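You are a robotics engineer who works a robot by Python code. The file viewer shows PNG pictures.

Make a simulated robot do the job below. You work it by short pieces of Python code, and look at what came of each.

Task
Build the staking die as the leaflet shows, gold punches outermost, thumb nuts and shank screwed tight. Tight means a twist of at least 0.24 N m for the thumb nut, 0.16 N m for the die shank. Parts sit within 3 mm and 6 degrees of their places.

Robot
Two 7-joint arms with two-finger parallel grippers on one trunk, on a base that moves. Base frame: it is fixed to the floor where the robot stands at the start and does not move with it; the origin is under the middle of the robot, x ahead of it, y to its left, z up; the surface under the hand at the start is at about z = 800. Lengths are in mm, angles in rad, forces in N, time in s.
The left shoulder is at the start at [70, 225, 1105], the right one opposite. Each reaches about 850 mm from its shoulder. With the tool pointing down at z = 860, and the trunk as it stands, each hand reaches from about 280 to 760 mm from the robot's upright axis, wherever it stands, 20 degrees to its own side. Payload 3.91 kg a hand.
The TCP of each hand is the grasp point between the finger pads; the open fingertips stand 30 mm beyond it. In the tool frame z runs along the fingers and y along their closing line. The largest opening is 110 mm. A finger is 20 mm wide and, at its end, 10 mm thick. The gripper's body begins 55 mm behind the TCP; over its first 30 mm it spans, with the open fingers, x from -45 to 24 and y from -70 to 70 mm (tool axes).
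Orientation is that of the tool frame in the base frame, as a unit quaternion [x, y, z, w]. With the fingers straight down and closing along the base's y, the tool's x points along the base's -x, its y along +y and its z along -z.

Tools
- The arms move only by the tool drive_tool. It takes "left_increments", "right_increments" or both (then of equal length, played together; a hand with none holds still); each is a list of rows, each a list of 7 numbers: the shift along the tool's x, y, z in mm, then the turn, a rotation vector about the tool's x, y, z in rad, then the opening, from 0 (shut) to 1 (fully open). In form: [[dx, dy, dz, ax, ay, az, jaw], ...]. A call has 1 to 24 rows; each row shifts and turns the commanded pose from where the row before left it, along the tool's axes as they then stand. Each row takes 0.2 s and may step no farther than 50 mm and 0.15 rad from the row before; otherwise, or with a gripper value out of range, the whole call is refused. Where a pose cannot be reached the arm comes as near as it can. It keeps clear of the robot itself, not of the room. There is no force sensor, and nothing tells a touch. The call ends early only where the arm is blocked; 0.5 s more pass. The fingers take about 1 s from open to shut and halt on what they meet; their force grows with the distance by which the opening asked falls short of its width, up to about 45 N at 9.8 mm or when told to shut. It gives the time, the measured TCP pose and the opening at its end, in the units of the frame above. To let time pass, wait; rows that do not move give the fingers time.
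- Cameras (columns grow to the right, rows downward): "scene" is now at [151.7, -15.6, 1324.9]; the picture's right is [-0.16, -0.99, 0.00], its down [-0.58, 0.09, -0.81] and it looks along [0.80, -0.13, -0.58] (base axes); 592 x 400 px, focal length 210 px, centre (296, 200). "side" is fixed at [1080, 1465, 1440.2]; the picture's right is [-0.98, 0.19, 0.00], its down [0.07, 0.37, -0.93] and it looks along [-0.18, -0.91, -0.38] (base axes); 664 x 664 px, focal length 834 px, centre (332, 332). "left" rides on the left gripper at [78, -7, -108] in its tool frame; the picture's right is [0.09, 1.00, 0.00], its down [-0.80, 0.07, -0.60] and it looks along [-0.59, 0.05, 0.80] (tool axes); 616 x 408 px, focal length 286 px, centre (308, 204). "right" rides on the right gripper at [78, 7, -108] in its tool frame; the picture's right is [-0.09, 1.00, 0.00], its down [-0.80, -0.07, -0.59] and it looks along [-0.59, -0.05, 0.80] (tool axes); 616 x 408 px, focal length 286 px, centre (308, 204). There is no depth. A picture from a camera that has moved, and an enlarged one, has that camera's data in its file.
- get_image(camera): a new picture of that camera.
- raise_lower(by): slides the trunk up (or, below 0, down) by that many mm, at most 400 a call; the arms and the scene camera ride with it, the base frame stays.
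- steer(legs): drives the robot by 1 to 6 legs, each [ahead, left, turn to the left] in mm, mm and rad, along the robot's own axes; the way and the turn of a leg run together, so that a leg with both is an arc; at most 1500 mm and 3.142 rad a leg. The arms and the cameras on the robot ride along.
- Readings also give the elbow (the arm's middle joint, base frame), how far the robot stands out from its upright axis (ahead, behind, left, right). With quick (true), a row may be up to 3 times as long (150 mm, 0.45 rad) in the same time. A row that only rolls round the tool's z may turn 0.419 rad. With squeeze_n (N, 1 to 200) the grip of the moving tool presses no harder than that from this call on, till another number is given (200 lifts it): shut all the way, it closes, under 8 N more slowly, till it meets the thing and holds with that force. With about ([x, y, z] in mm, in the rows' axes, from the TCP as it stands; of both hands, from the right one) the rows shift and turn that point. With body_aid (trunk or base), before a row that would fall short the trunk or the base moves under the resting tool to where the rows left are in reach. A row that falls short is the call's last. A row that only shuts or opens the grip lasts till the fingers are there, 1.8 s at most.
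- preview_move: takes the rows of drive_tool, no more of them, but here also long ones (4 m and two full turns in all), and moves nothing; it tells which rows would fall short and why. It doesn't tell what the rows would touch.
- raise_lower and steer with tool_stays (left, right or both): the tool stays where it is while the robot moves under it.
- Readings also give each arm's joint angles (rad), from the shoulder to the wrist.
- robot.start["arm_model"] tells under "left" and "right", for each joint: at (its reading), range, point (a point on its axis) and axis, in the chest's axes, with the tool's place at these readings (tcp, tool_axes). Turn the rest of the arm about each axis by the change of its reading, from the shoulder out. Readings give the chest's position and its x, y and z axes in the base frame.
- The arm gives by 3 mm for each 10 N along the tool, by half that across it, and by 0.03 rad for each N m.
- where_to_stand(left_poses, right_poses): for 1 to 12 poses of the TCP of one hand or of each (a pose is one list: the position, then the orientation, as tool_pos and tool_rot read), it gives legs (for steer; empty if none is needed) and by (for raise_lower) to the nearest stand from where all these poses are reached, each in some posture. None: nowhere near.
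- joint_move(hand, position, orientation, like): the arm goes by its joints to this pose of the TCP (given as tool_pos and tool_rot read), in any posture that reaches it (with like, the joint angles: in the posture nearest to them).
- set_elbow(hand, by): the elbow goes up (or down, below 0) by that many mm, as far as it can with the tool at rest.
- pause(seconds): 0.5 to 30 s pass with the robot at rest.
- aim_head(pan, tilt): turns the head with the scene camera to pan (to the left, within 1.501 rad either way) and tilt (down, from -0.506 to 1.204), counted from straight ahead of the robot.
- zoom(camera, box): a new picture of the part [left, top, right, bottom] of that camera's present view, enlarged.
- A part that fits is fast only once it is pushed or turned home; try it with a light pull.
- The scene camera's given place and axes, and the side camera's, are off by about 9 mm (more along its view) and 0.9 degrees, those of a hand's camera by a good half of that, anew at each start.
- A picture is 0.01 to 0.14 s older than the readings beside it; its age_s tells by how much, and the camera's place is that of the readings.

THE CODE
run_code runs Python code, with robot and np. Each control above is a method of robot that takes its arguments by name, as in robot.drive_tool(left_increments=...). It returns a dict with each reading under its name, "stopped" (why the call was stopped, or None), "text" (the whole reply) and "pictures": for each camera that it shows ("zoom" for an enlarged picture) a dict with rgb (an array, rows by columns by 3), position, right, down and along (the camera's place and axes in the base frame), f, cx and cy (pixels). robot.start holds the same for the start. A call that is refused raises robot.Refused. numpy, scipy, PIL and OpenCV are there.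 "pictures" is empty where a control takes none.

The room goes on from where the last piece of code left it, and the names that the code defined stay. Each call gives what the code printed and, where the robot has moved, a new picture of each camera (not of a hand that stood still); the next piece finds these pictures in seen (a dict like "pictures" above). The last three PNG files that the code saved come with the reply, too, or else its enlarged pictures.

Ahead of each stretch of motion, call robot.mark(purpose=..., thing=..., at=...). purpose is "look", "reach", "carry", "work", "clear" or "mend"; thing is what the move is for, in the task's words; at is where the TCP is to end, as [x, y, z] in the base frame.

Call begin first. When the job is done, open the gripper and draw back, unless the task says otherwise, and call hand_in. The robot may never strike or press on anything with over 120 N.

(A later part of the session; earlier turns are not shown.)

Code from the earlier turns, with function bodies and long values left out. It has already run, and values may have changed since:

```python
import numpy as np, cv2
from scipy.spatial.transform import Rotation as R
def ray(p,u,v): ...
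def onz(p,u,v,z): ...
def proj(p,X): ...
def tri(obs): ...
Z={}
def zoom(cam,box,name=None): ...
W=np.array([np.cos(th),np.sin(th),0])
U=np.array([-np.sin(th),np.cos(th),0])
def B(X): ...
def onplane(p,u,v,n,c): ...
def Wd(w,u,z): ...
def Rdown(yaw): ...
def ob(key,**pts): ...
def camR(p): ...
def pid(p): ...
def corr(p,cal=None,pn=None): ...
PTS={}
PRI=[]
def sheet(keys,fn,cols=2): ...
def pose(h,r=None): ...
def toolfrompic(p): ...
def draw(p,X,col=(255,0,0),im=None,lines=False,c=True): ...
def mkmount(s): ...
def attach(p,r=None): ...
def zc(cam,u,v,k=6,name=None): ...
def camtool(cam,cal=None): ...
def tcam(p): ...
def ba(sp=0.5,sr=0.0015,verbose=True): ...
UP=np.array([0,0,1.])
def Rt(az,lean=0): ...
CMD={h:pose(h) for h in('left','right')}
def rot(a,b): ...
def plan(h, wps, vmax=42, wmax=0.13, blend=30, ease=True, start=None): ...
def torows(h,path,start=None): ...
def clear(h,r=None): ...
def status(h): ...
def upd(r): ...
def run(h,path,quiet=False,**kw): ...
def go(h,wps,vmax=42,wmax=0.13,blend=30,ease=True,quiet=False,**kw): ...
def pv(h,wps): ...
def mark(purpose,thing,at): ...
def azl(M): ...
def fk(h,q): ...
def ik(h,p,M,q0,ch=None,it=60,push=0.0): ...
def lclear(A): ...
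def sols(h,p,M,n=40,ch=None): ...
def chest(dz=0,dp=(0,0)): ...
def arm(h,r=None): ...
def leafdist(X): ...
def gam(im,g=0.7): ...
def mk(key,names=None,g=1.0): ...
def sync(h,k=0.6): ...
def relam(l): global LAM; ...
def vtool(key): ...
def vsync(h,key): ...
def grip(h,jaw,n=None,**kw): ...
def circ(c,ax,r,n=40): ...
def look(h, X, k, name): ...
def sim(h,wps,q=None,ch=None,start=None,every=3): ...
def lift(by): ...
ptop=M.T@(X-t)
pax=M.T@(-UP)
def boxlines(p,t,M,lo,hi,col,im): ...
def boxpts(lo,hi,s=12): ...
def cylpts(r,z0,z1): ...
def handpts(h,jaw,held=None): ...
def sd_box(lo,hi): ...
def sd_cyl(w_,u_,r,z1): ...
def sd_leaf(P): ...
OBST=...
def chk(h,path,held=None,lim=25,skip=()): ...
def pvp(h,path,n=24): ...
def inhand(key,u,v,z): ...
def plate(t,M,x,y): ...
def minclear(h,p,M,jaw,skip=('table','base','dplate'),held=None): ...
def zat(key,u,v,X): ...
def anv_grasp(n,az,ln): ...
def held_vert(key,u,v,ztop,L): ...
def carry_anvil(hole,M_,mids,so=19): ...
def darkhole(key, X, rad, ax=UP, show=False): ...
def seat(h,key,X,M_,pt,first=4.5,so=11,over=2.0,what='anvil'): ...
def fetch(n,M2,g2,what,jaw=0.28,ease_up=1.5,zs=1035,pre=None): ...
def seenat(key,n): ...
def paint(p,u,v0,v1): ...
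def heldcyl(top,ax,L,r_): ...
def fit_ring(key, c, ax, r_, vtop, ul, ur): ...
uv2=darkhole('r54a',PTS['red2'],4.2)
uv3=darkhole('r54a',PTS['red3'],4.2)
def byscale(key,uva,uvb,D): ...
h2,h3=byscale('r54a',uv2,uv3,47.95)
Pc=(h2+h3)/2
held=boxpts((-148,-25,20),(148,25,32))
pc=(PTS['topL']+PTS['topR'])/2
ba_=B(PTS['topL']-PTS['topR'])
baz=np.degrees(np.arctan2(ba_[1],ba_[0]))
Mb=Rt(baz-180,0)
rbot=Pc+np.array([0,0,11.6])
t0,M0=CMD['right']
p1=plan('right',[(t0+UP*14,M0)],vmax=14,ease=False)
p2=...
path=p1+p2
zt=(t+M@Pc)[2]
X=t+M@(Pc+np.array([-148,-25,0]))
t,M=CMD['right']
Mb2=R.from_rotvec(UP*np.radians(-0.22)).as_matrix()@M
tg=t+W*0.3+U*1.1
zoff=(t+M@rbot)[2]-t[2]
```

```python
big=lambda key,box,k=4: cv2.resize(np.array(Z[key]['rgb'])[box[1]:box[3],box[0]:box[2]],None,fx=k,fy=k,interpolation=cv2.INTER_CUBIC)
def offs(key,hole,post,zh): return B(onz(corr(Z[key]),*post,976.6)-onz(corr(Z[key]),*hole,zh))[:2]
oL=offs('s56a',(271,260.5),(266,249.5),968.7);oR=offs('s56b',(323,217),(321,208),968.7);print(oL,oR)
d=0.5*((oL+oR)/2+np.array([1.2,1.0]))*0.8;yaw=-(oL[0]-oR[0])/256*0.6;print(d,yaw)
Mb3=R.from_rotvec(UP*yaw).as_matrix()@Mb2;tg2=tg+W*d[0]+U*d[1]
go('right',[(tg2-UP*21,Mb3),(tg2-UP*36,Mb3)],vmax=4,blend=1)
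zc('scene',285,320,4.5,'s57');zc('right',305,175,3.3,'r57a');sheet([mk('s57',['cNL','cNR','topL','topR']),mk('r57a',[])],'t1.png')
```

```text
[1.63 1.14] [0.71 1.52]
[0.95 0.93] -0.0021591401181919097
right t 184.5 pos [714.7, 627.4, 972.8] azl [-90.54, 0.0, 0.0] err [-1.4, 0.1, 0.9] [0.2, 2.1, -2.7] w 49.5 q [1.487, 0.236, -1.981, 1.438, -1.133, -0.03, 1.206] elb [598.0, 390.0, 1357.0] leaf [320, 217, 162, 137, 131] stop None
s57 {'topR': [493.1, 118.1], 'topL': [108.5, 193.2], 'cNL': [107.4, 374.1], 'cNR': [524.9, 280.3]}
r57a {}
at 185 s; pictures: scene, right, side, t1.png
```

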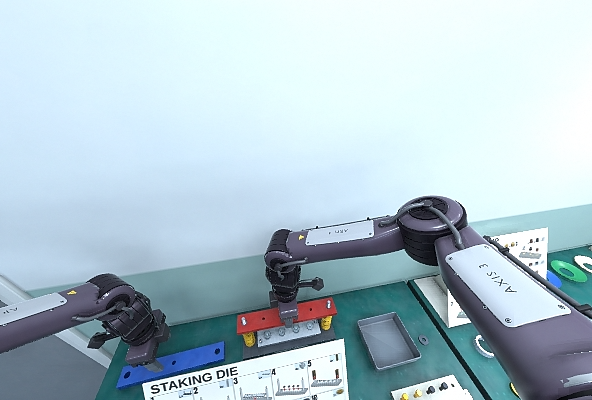

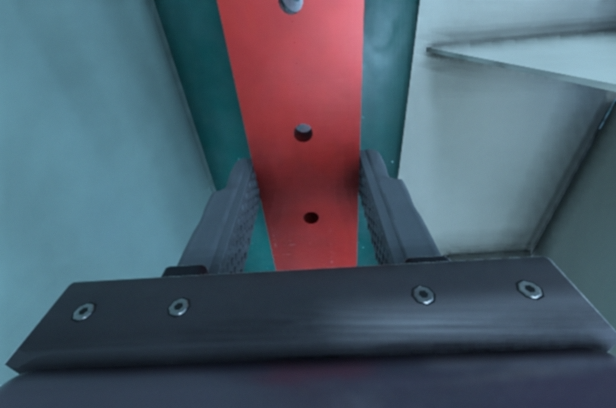

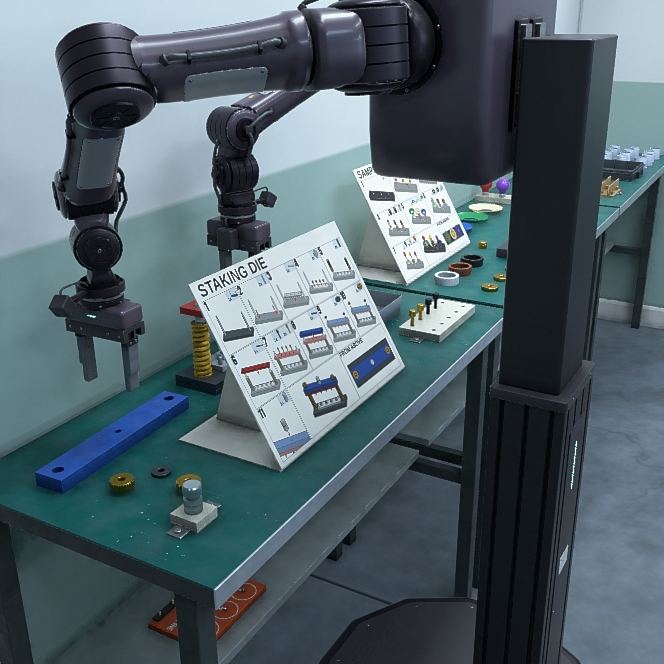

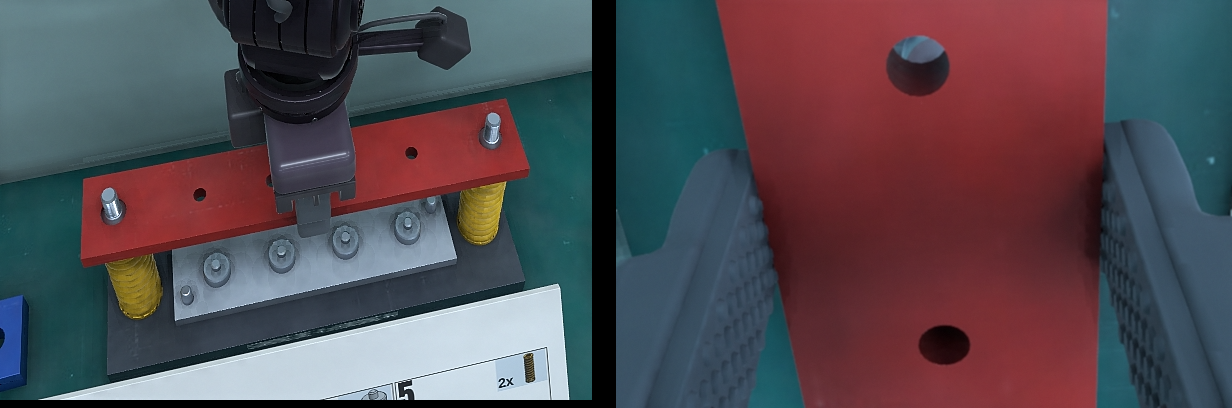

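```python
go('right',[(tg2-UP*56.7-W*0.7,Mb3)],vmax=7)
print('bottom z',pose('right')[0][2]+zoff)
zc('scene',285,320,4.5,'s58');zc('right',305,175,3.3,'r58a');zc('side',205,325,6,'d58');sheet([mk('s58',['cNL','cNR','topL','topR']),mk('r58a',[])],'t1.png');sheet([mk('d58',[],g=.8)],'t2.png',1)
```

```text
right t 185.6 pos [715.6, 626.7, 953.0] azl [-90.39, -0.09, -0.21] err [0.2, -0.6, 1.8] [-1.4, -1.5, -0.0] w 49.5 q [1.452, 0.218, -1.998, 1.395, -1.103, -0.045, 1.182] elb [602.0, 392.0, 1345.0] leaf [308, 203, 151, 131, 129] stop None
bottom z 921.6620341317484
s58 {'topR': [492.7, 117.4], 'topL': [108.7, 192.4], 'cNL': [107.6, 373.3], 'cNR': [524.6, 279.7]}
r58a {}
d58 {}
at 186 s; pictures: scene, right, side, t1.png, t2.png
```

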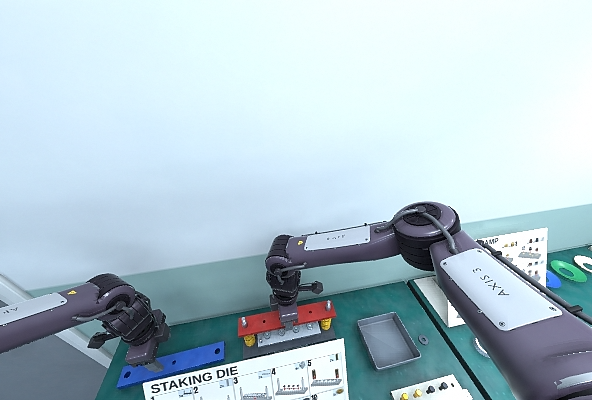

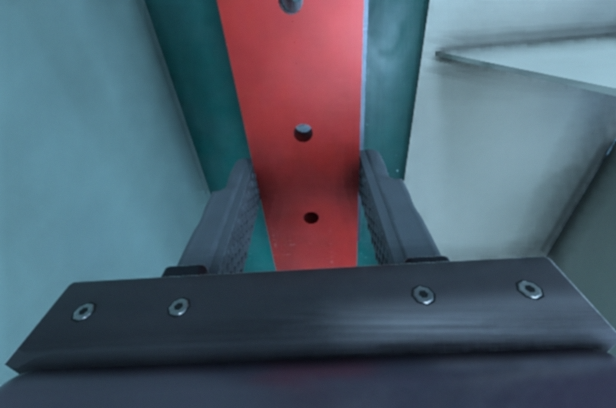

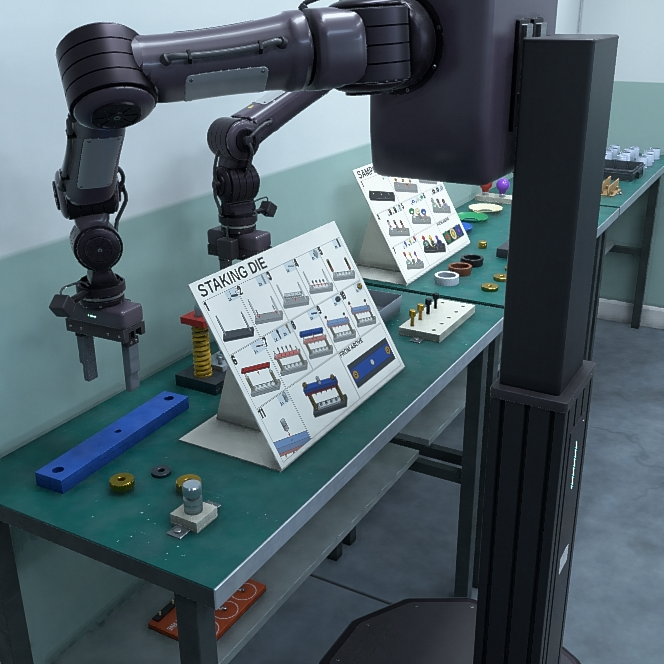

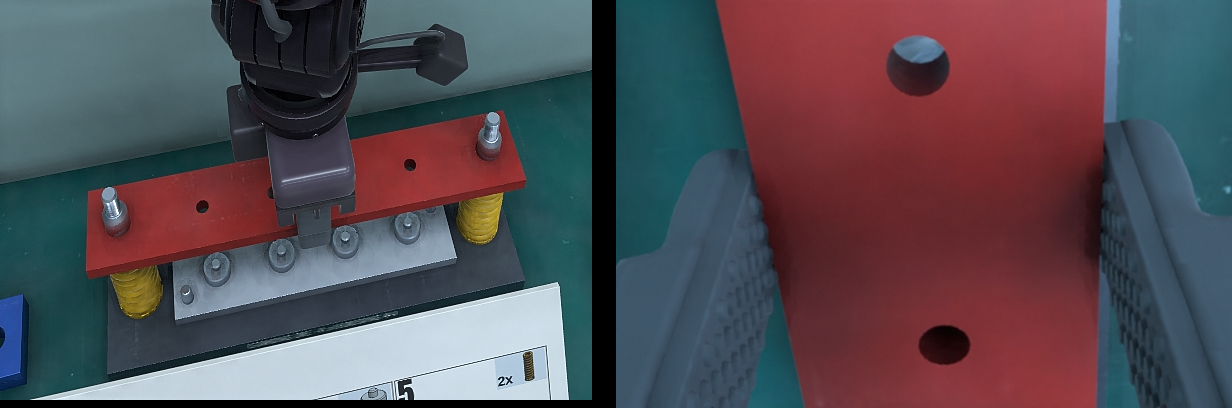

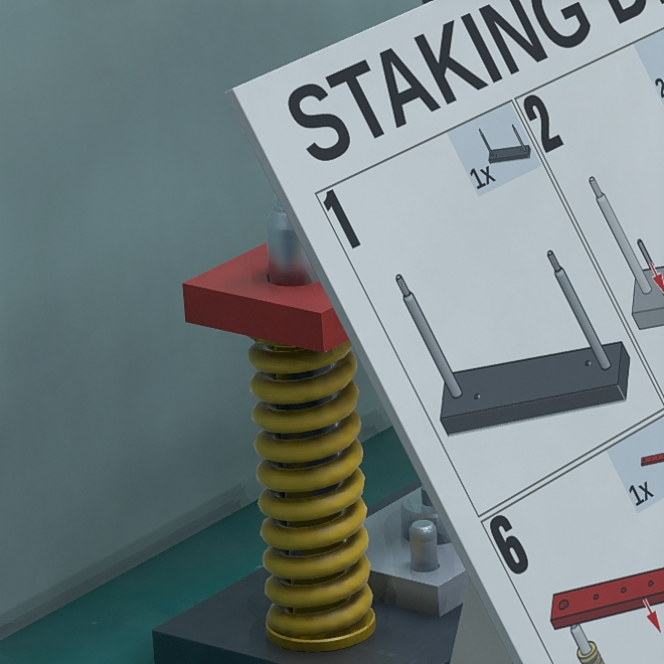

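```python
c,Mc=CMD['right'];OBST['red']=sd_box((690,478,921),(741,774,933.3));OBST.pop('punches')
mark('clear','red plate',c+UP*70);run('right',[(c+UP*1.5,Mc,0.58)],quiet=True);sync('right',0.4);c,Mc=CMD['right']
MP=Rt(-90,0)
def pgrasp(n): X=PTS[n].copy();X[2]=850.6-9.3+29.7;return X+W*0.6
gpu=pgrasp('pu1')
def to_rack(g,jaw0,first):
    bg=B(g)
    wps=first+[(Wd(695,450,1035),MP,0.3),(Wd(bg[0]+70,0.3*450+0.7*bg[1]-10,965),MP,0.25),(g+UP*55,MP,0.25),(g+UP*22,MP,0.25)]
    p1=plan('right',wps,blend=22);p2=plan('right',[(g,MP,0.25)],vmax=12,start=p1[-1][:2])
    return p1+[(a,b,0.25) for a,b,_ in p2]
path=to_rack(gpu,0.58,[(c+UP*40,Mc,0.58),(Wd(714,600,1030),MP,0.5)]);chk('right',path)
if pvp('right',path):
    mark('reach','gold punch',gpu);run('right',path)
    zc('right',307,150,4,'r59a');zc('scene',285,320,5,'s59');sheet([mk('r59a',g=.8),mk('s59',['topL','topR','cNL','cNR'])],'t1.png');print(B(Z['r59a']['tl'][0]-gpu+W*0.6))
```

```text
near: {'fing-red': (11.2, 0), 'fing-rack': (24.0, 16)} rows 17
every row is in reach
right t 191.2 pos [490.5, 348.2, 872.0] azl [-90.03, 0.1, -0.05] err [-1.5, -0.9, 1.0] [1.8, -0.8, -0.5] w 27.7 q [1.194, 1.307, -2.176, 2.028, -0.677, -0.466, 0.51] elb [391.0, 162.0, 1336.0] leaf [422, 222, 187, 176, 167] stop None
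r59a {'pu1': [306.9, 329.9], 'rackFL': [188.3, 333.1]}
s59 {'topR': [514.4, 98.2], 'topL': [82.2, 182.2], 'cNL': [81.7, 386.5], 'cNR': [550.7, 281.5]}
[-0.46 -0.37  0.83]
at 191 s; pictures: scene, right, side, t1.png
```

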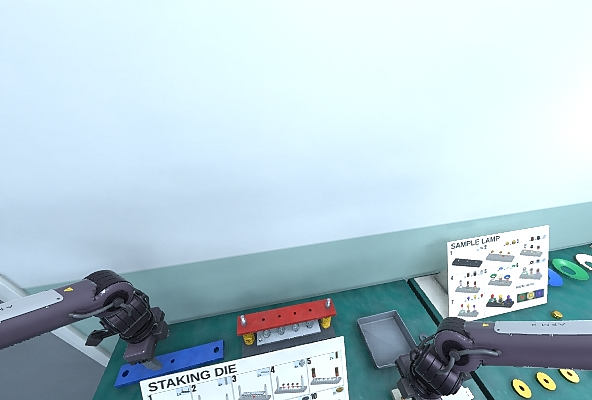

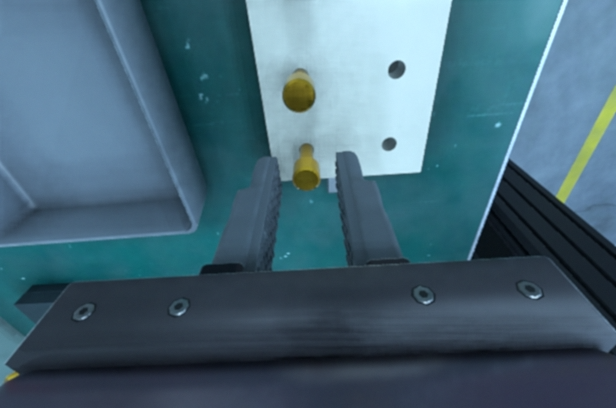

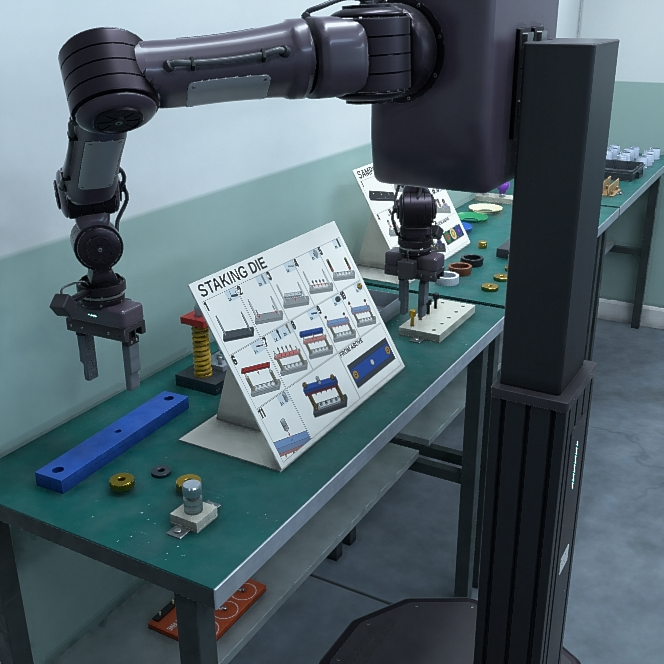

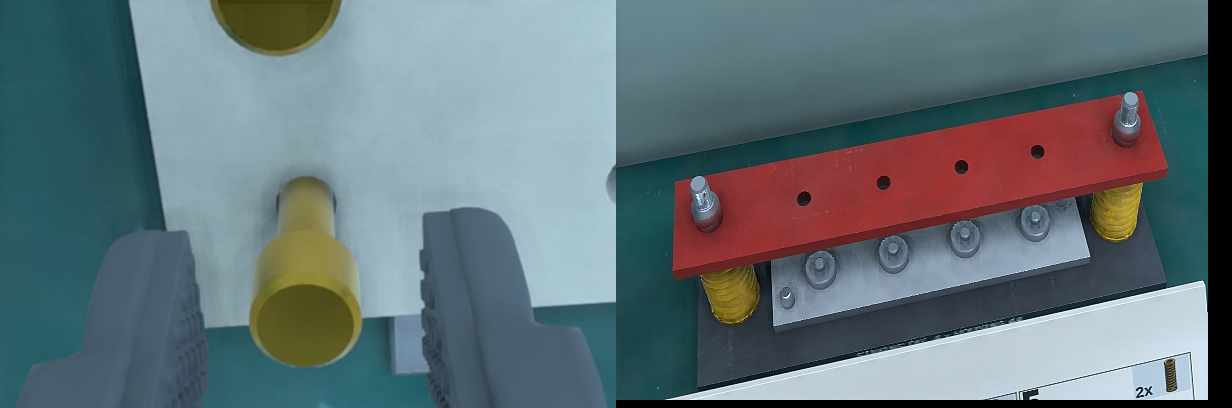

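```python
c,Mc=CMD['right'];run('right',[(c+W*0.7-UP*0.8,Mc,0.0)],squeeze_n=35)
zc('right',307,150,4,'r60a');sheet([mk('r60a',g=.8)],'t1.png',1)
ob('s59',topL=(82.5,183),topR=(514.5,97),cNL=(81,387),cNR=(551,281.5),dowL2=(170,294),eNL=(158,326.5))
ba(verbose=False)
for i,uv in enumerate(((188,198.5),(267.5,183),(345.5,167),(421.5,152))):
    print(B(onz(corr(Z['s59']),*uv,933.2)),end=' ')
    f=(56+48*i)/256;X=PTS['topL']*(1-f)+PTS['topR']*f;X[2]=933.2;PTS['p%d'%(i+1)]=X;print(B(X))
```

```text
right t 192.5 pos [492.2, 348.9, 869.9] azl [-90.03, 0.09, 0.21] err [-0.5, -0.1, -0.3] [1.7, 3.6, -0.5] w 12.3 q [1.194, 1.3, -2.173, 2.021, -0.684, -0.459, 0.515] elb [387.0, 163.0, 1334.0] leaf [422, 220, 186, 175, 166] stop None
r60a {'pu1': [315.3, 330.9], 'rackFL': [193.0, 334.0]}
cost 74.2 n 310
[715.96 698.42 933.2 ] [715.51 697.86 933.2 ]
[715.47 650.45 933.2 ] [715.29 649.87 933.2 ]
[715.45 602.26 933.2 ] [715.06 601.89 933.2 ]
[715.08 554.33 933.2 ] [714.84 553.9  933.2 ]
at 193 s; pictures: scene, right, side, t1.png
```

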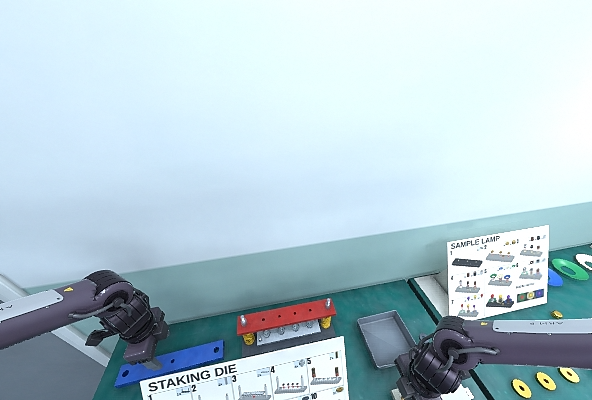

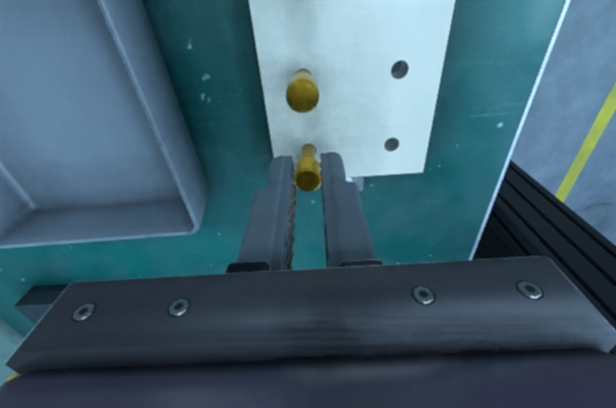

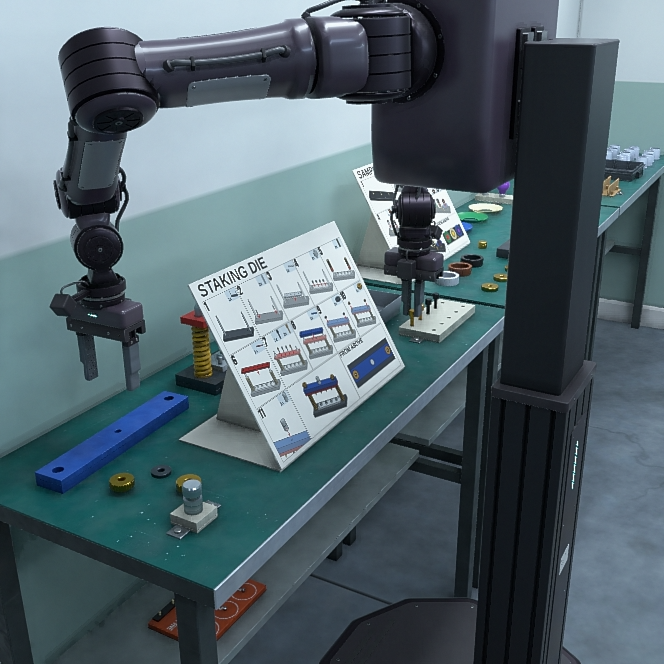

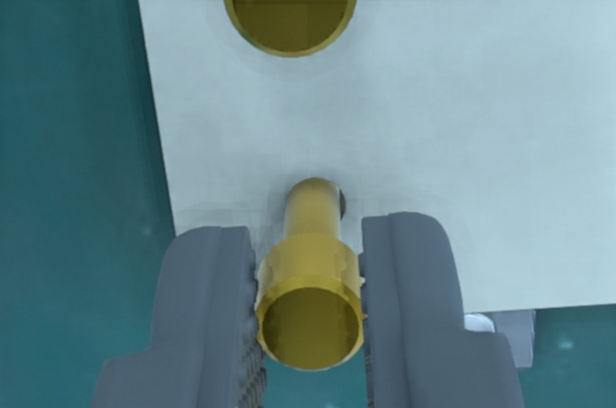

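```python
def punch_hand(key,u,v):
    global ptop,pax,pseat
    ptop,pax,pseat=held_vert(key,u,v,850.6,11.2)
def punch_carry(hole,what,so=48):
    t0,M0=CMD['right'];tg=PTS[hole]-MP@pseat;bu=B(tg)[1];b0=B(t0)
    p1=plan('right',[(t0+UP*24,M0)],vmax=12,ease=False)
    p2=plan('right',[(t0+UP*70,MP),(Wd(590,0.35*450+0.65*b0[1]-10,1000),MP),(Wd(700,455,1068),MP),(Wd(715,max(bu-25,535),1066),MP),(tg+UP*(so+14),MP),(tg+UP*so,MP)],blend=20,start=p1[-1][:2])
    path=p1+p2;b=chk('right',path,heldcyl(ptop,pax,50,4),lim=18)
    if [k for k,v in b.items() if v[0]<4 and k[1] not in('rack','table')] or not pvp('right',path): print('CHECK');return
    mark('carry',what,tg);run('right',path)
def punch_view(key,hole,L=47.5):
    p=look('right',PTS[hole]+UP*20,4,key);im=mk(key,[hole],g=.75);q=tcam(p)
    im=draw(q,circ(ptop,pax,5.5),im=im,lines=True,c=False);im=draw(p,circ(PTS[hole],UP,4.2),(0,255,0),im=im,lines=True)
    return im
punch_hand('r60a',310.5,329.5)
punch_carry('p1','gold punch')
im=punch_view('r61a','p1');zc('right',305,125,8,'r61b');zc('scene',268,305,6,'s61');look('right',PTS['p2'],5,'r61c')
sheet([im,mk('r61b',[],g=.75),mk('s61',[]),mk('r61c',['p2'])],'t1.png')
```

```text
in hand [-0.21  0.01 20.26] [0. 0. 1.]
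near: {'held-rack': (-5.1, 0), 'held-table': (10.9, 0), 'held-red': (9.1, 17)} rows 18
every row is in reach
right t 197.2 pos [714.4, 697.3, 1012.6] azl [-89.87, -0.05, -0.1] err [-1.1, -0.4, -0.1] [-0.8, -1.8, 2.2] w 12.3 q [1.625, 0.033, -2.007, 1.384, -1.15, 0.127, 1.351] elb [608.0, 450.0, 1392.0] leaf [332, 244, 189, 153, 130] stop None
r61a {'p1': [314.3, 145.6]}
r61b {}
s61 {}
r61c {'p2': [316.6, 197.5]}
at 197 s; pictures: scene, right, side, t1.png
```

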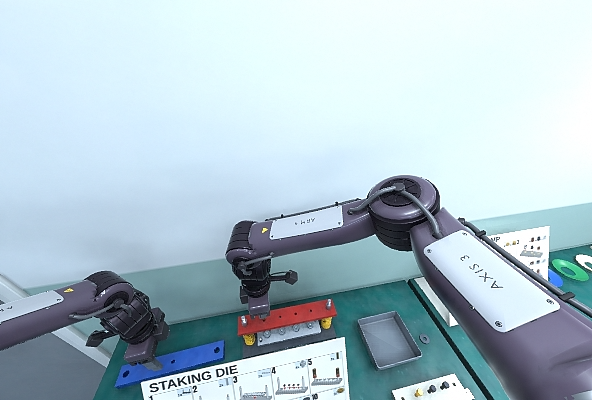

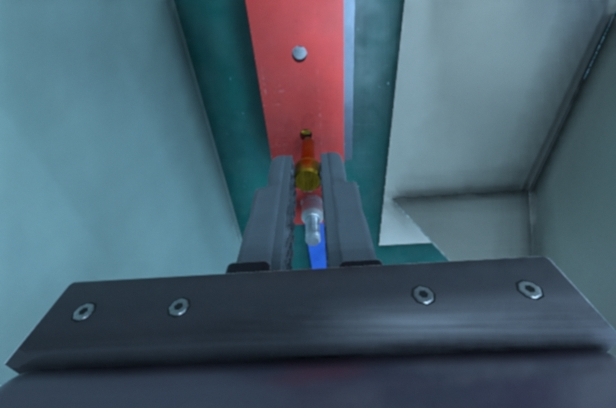

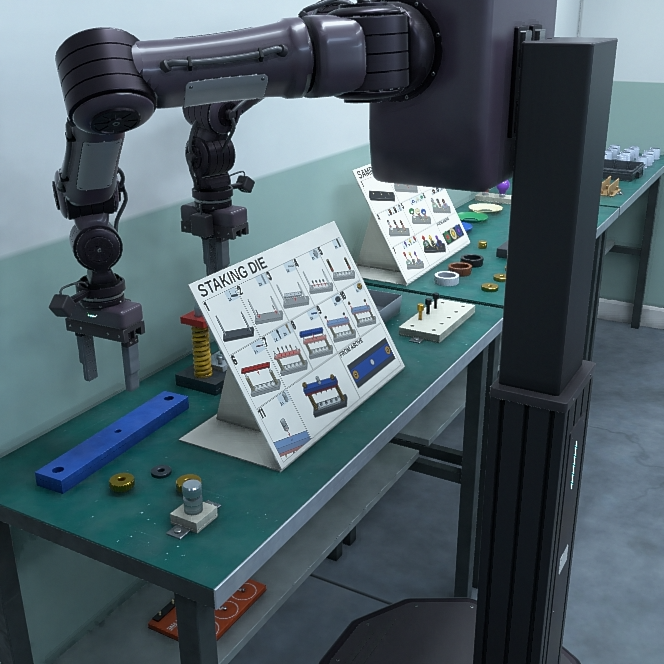

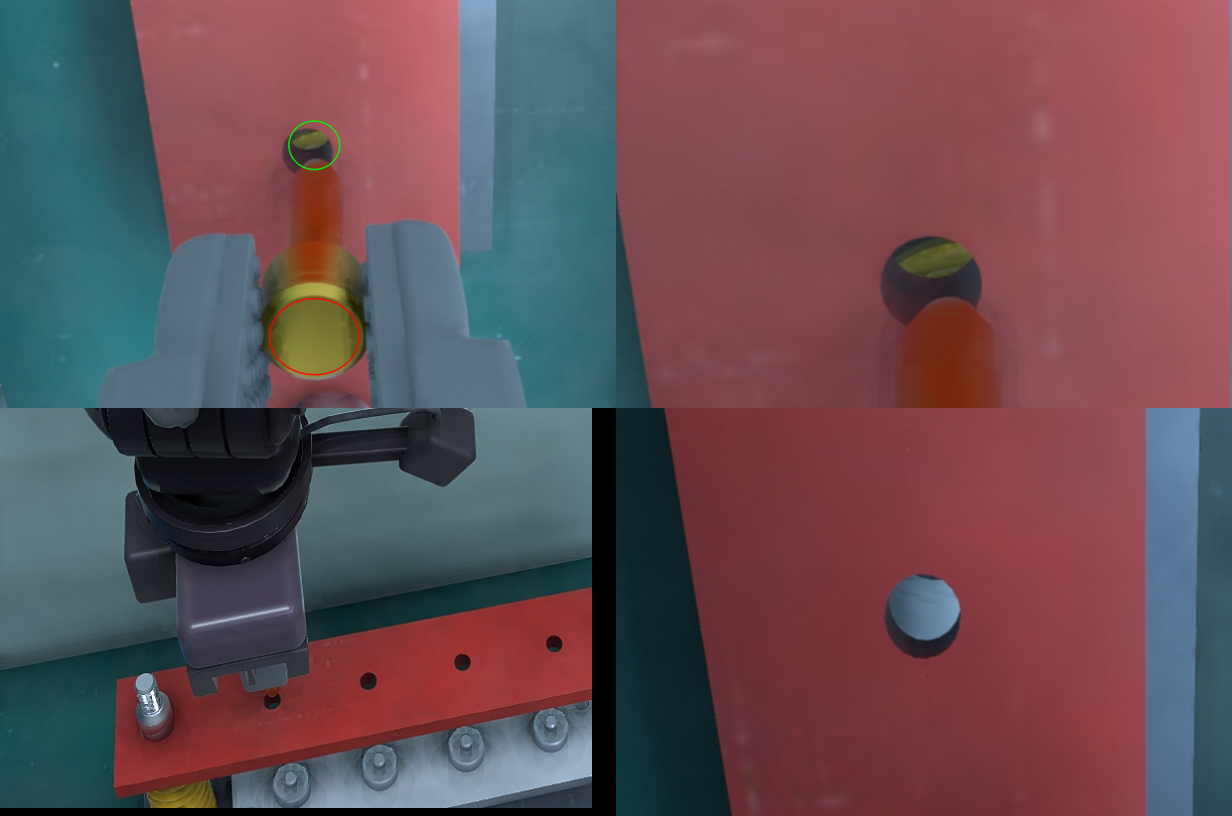

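```python
ob('r61b',p1=(315,285,2));ob('r61c',p2=(306.5,208,1.5))
ob('s59',p1=(188,198.5),p2=(267.5,183),p3=(345.5,167),p4=(421.5,152))
ob('s61',p2=(368.5,273),p3=(462.5,254),p4=(554.5,236),topL=(146,274))
zc('right',312,225,5,'r61d');sheet([mk('r61d',['topL'],g=.7)],'t2.png',1)
PRI.append(lambda P:np.array([P['p1'][2]-P['p2'][2],P['p3'][2]-P['p2'][2],P['p4'][2]-P['p2'][2],(P['p2'][2]-933.2)*0.5])/0.3)
ba(verbose=('p1','p2','p3','p4'))
t,M=vtool('r61b');q=tcam(Z['r61b']);im=gam(Z['r61b']['rgb'],.75).copy();im2=gam(Z['s61']['rgb'],.75).copy()
for L,r_,col in ((42,3.75,(0,255,0)),(47,2,(0,0,255))):
    im=draw(q,circ(ptop+pax*L,pax,r_),col,im=im,lines=True,c=False);im2=draw(Z['s61'],circ(t+M@(ptop+pax*L),UP,r_),col,im=im2,lines=True)
sheet([im,cv2.resize(im2[250:318,225:328],None,fx=6,fy=6,interpolation=cv2.INTER_CUBIC)],'t1.png')
```

```text
r61d {'topL': [316.7, 282.8]}
cost 75.2 n 320
left [-1.34, 1.09, 8.89] [2.5, 2.0, 0.2] sd [0.29, 0.27, 0.43] [1.1, 1.1, 1.0]
right [-0.55, -1.85, 8.98] [3.9, 5.6, -6.0] sd [0.2, 0.24, 0.29] [1.0, 0.8, 0.8]
scene [-0.88, 3.12, 12.09] [-1.9, 8.8, 18.0] sd [1.6, 1.38, 1.25] [2.1, 2.0, 1.6]
side [-4.25, 0.98, -5.31] [7.9, 9.7, 10.3] sd [1.81, 1.99, 1.49] [1.3, 1.1, 1.3]
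p1 [716.38, 698.86, 933.1] [0.5, 0.41, 0.62]
p2 [716.16, 650.64, 933.09] [0.44, 0.4, 0.56]
p3 [715.88, 602.44, 933.09] [0.63, 0.62, 0.63]
p4 [715.49, 554.4, 933.09] [0.64, 0.69, 0.63]
at 197 s; pictures: t2.png, t1.png
```

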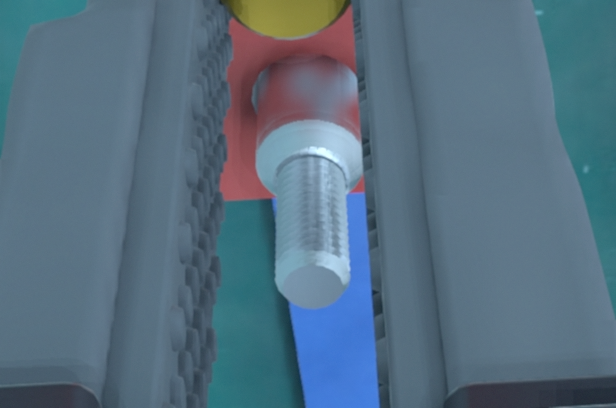

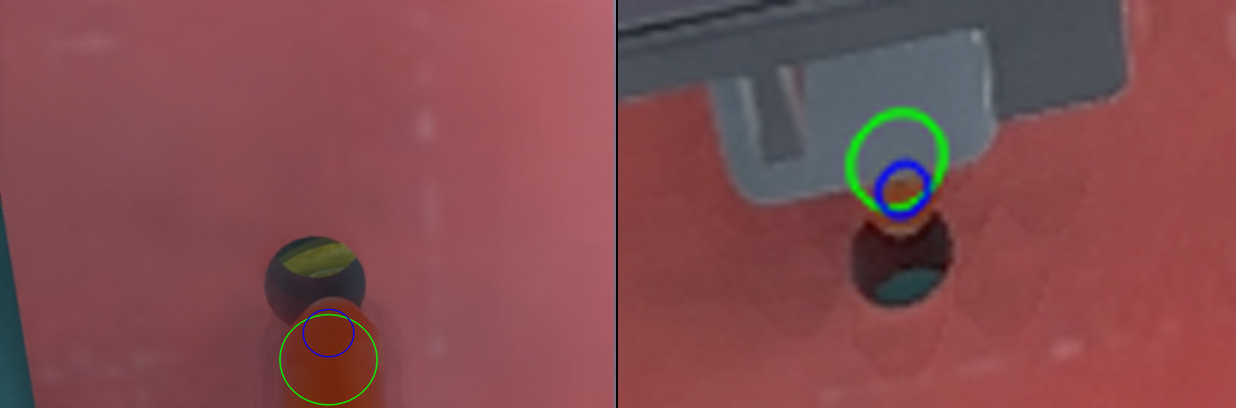

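```python
ob('r61d',topL=(314,287,1.5));ba(verbose=('p1','p2','topL'))
def punch_seat(key,hole,dy=0.3):
    vsync('right',key);X=seenat(key,hole);tg=X-MP@(pseat+np.array([0,dy,0]))
    go('right',[(tg+UP*41,MP),(tg+UP*27,MP)],vmax=6,blend=2)
    e=B(pose('right')[0]-CMD['right'][0])
    if e[2]>4: print('NOT IN?');return False
    sync('right',0.5)
    go('right',[(tg-UP*2,MP)],vmax=9);print('above seat',(pose('right')[0]-tg)[2]);return True
punch_seat('r61b','p1')
zc('right',307,150,4,'r62a');zc('scene',285,320,5,'s62');sheet([mk('r62a',[],g=.8),mk('s62',[])],'t1.png')
```

```text
cost 75.4 n 321
left [-1.35, 1.1, 8.88] [2.5, 2.1, 0.2] sd [0.29, 0.27, 0.43] [1.1, 1.1, 1.0]
right [-0.55, -1.85, 8.99] [3.9, 5.6, -6.0] sd [0.2, 0.24, 0.29] [1.0, 0.8, 0.8]
scene [-0.87, 3.04, 12.08] [-2.0, 8.8, 18.1] sd [1.6, 1.38, 1.24] [2.1, 2.0, 1.6]
side [-4.21, 0.97, -5.34] [7.9, 9.6, 10.3] sd [1.81, 1.99, 1.49] [1.3, 1.1, 1.3]
topL [715.78, 753.87, 976.65] [0.22, 0.21, 0.37]
p1 [716.34, 698.71, 933.08] [0.38, 0.34, 0.6]
p2 [716.12, 650.54, 933.08] [0.35, 0.33, 0.54]
vsync [-0.58 -0.28  0.6 ] [-1.17 -2.2   2.85]
seen-model [0.01 0.01 0.  ]
right t 198.7 pos [715.7, 697.6, 992.6] azl [-90.39, -0.16, 0.2] err [-0.9, -1.0, 1.1] [-2.8, 3.5, -6.7] w 12.3 q [1.592, -0.003, -2.066, 1.325, -1.093, 0.136, 1.347] elb [609.0, 463.0, 1388.0] leaf [325, 227, 176, 145, 132] stop None
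right t 199.9 pos [715.2, 698.4, 966.7] azl [-90.39, -0.1, 0.05] err [-1.5, -0.2, 4.2] [-1.8, 0.8, -6.7] w 12.3 q [1.532, -0.03, -2.094, 1.26, -1.059, 0.115, 1.321] elb [608.0, 471.0, 1367.0] leaf [306, 205, 159, 135, 131] stop None
above seat 2.1588731000157395
r62a {}
s62 {}
at 200 s; pictures: scene, right, side, t1.png
```

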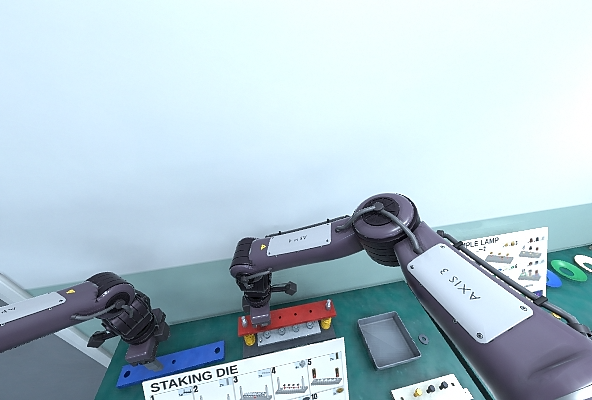

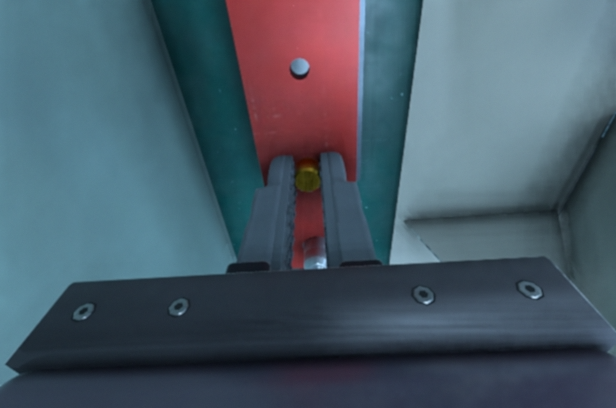

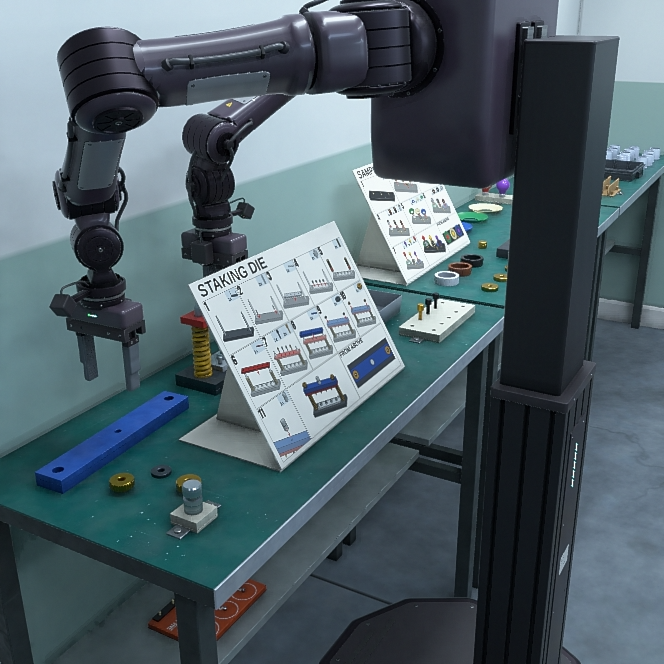

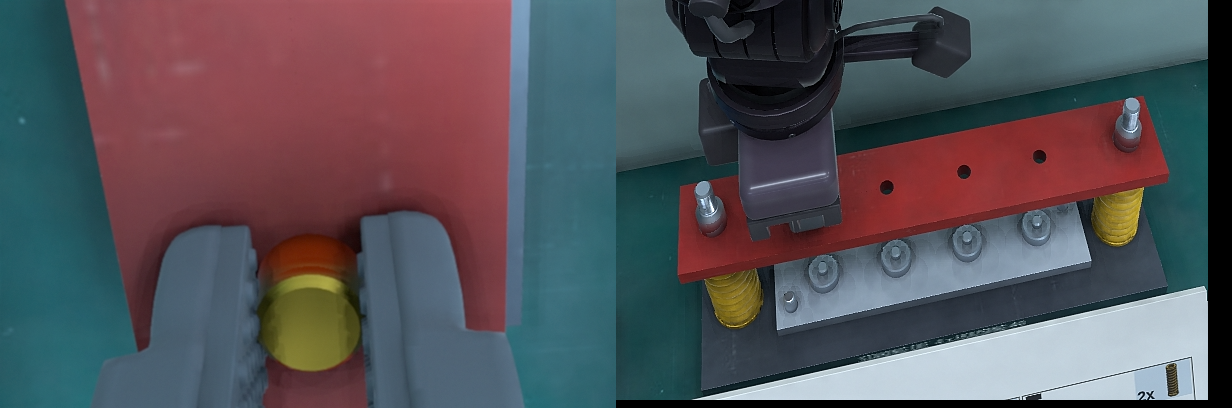

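```python
def punch_next(n,what,prev,up=2.5):
    c,Mc=CMD['right'];mark('clear',prev,c+UP*70);run('right',[(c+UP*up,Mc,0.25)],quiet=True);sync('right',0.4);c,Mc=CMD['right'];b=B(c)
    g=pgrasp(n)+W*0.5;first=[(c+UP*35,Mc,0.25),(Wd(714,max(b[1]-25,545),1032),MP,0.25)]
    path=[(a,b_,0.25) for a,b_,_ in to_rack(g,0.25,first)];bb=chk('right',path,lim=18)
    if [k for k,v in bb.items() if v[0]<4] or not pvp('right',path): print('CHECK');return
    mark('reach',what,g);run('right',path)
    return g-W*1.1
g=punch_next('pu3','black punch','gold punch')
zc('right',307,150,4,'r63a');zc('scene',285,320,5,'s63');sheet([mk('r63a',g=.7),mk('s63',[])],'t1.png');print(B(Z['r63a']['tl'][0]-g))
```

```text
near: {} rows 19
every row is in reach
right t 205.8 pos [490.7, 269.7, 870.5] azl [-90.03, 0.15, 0.06] err [-1.0, 0.9, -0.5] [2.6, 1.0, -0.5] w 27.3 q [1.22, 1.456, -2.196, 1.902, -0.63, -0.311, 0.284] elb [345.0, 151.0, 1355.0] leaf [427, 290, 259, 252, 246] stop None
r63a {'pu3': [310.5, 326.0]}
s63 {}
[ 0.13  0.92 -0.61]
at 206 s; pictures: scene, right, side, t1.png
```

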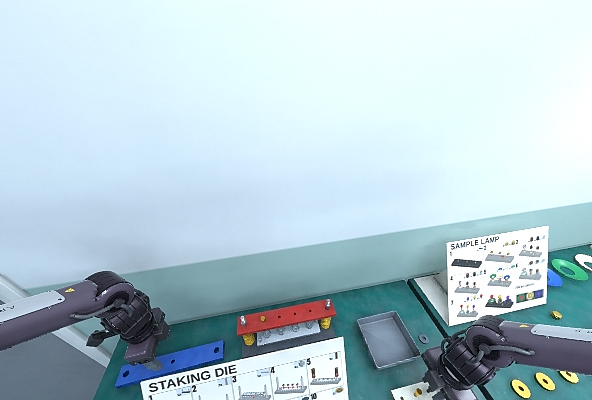

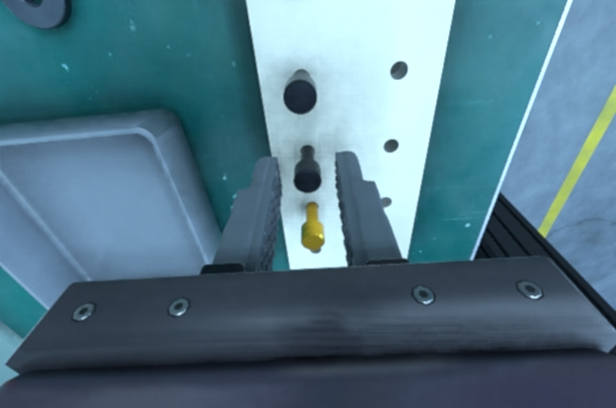

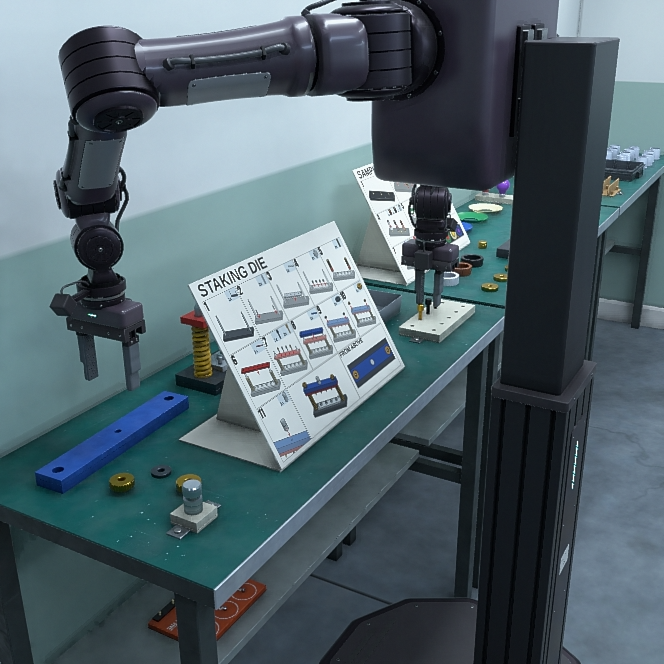

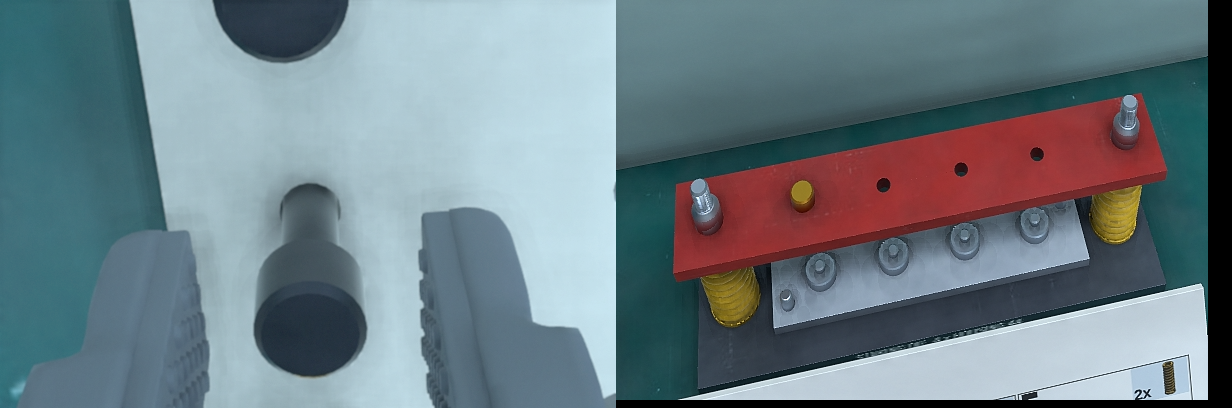

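```python
ob('s63',topL=(82.5,185),topR=(513.5,99),p2=(267.5,185),p3=(345.5,169.5),p4=(421,154.5));ba(verbose=False)
print('head top z',zat('s63',185.5,190,PTS['p1']))
grip('right',0,35)
zc('right',307,150,4,'r64a');sheet([mk('r64a',g=.7)],'t1.png',1)
```

```text
cost 76.4 n 326
head top z 946.2415174090211
right t 207.7 pos [490.5, 270.0, 870.5] azl [-90.03, 0.21, -0.09] err [-1.2, 1.3, -0.5] [3.6, -1.7, -0.5] w 12.4 q [1.218, 1.457, -2.194, 1.904, -0.625, -0.314, 0.284] elb [347.0, 149.0, 1357.0] leaf [427, 290, 259, 251, 245] stop None
r64a {'pu3': [310.5, 324.3]}
at 208 s; pictures: scene, right, side, t1.png
```

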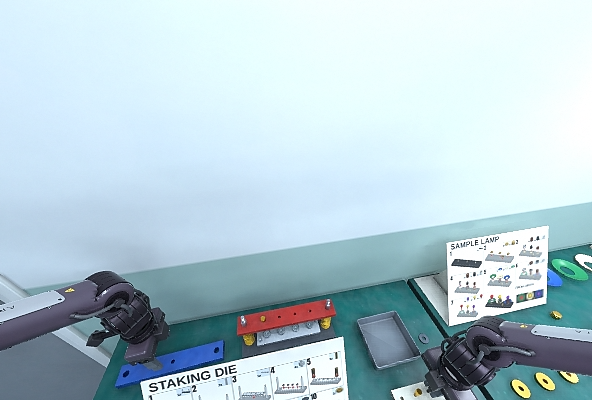

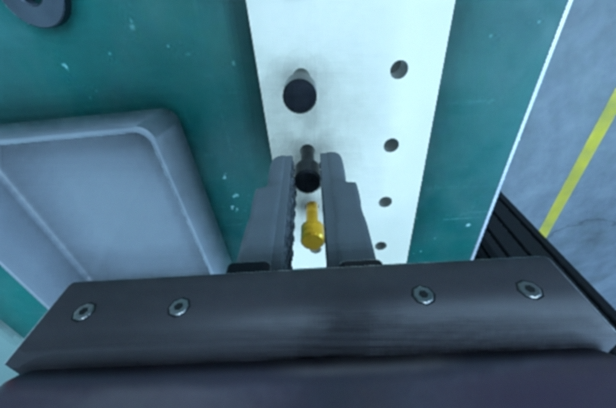

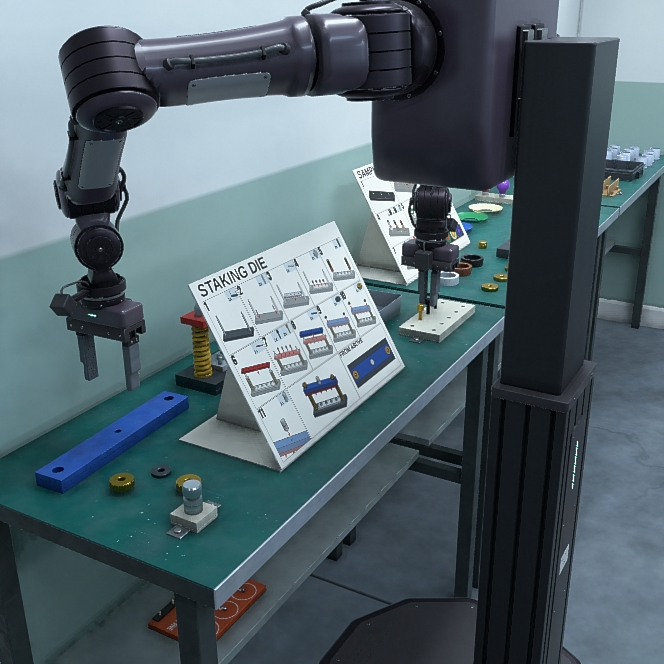

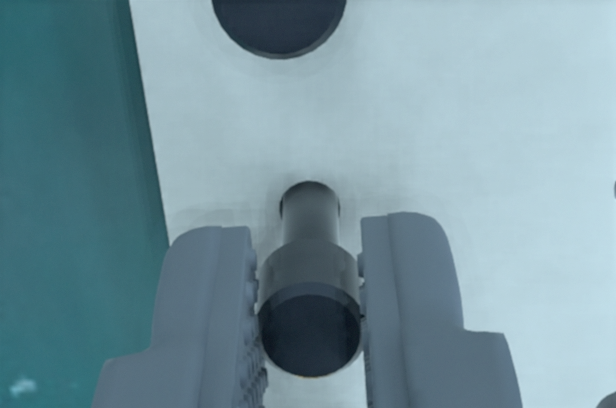

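```python
def punch_hand(key,u,v):
    global ptop,pax,pseat
    ptop,pax,pseat=held_vert(key,u,v,851.0,12.5)
punch_hand('r64a',310,335.5)
punch_carry('p2','black punch',so=47)
def punch_look(tag,hole,nb):
    im=punch_view(tag+'a',hole);p=zc('right',305,128,7,tag+'b');look('right',PTS[nb],5,tag+'c')
    i2=draw(tcam(p),circ(ptop+pax*49.7,pax,2),(0,0,255),im=gam(p['rgb'],.75).copy(),lines=True,c=False)
    i2=draw(tcam(p),circ(ptop+pax*44,pax,3.8),(0,255,0),im=i2,lines=True,c=False)
    sheet([im,i2,mk(tag+'c',[nb,hole],g=.75)],'t1.png');mk(tag+'b',[hole])
punch_look('r65','p2','p3')
```

```text
in hand [-0.41 -0.06 19.2 ] [0. 0. 1.]
near: {'held-rack': (-3.2, 0), 'held-table': (12.8, 0), 'held-red': (9.2, 17)} rows 18
every row is in reach
right t 212.4 pos [715.4, 651.4, 1009.4] azl [-90.03, 0.36, -0.04] err [-0.6, 1.2, -2.3] [6.3, -0.7, -0.5] w 12.4 q [1.59, 0.182, -1.988, 1.468, -1.152, 0.056, 1.281] elb [608.0, 405.0, 1391.0] leaf [341, 246, 189, 154, 132] stop None
r65a {'p2': [312.7, 152.7]}
r65c {'p3': [313.6, 209.7]}
r65b {'p2': [323.2, 247.3]}
at 212 s; pictures: scene, right, side, t1.png
```

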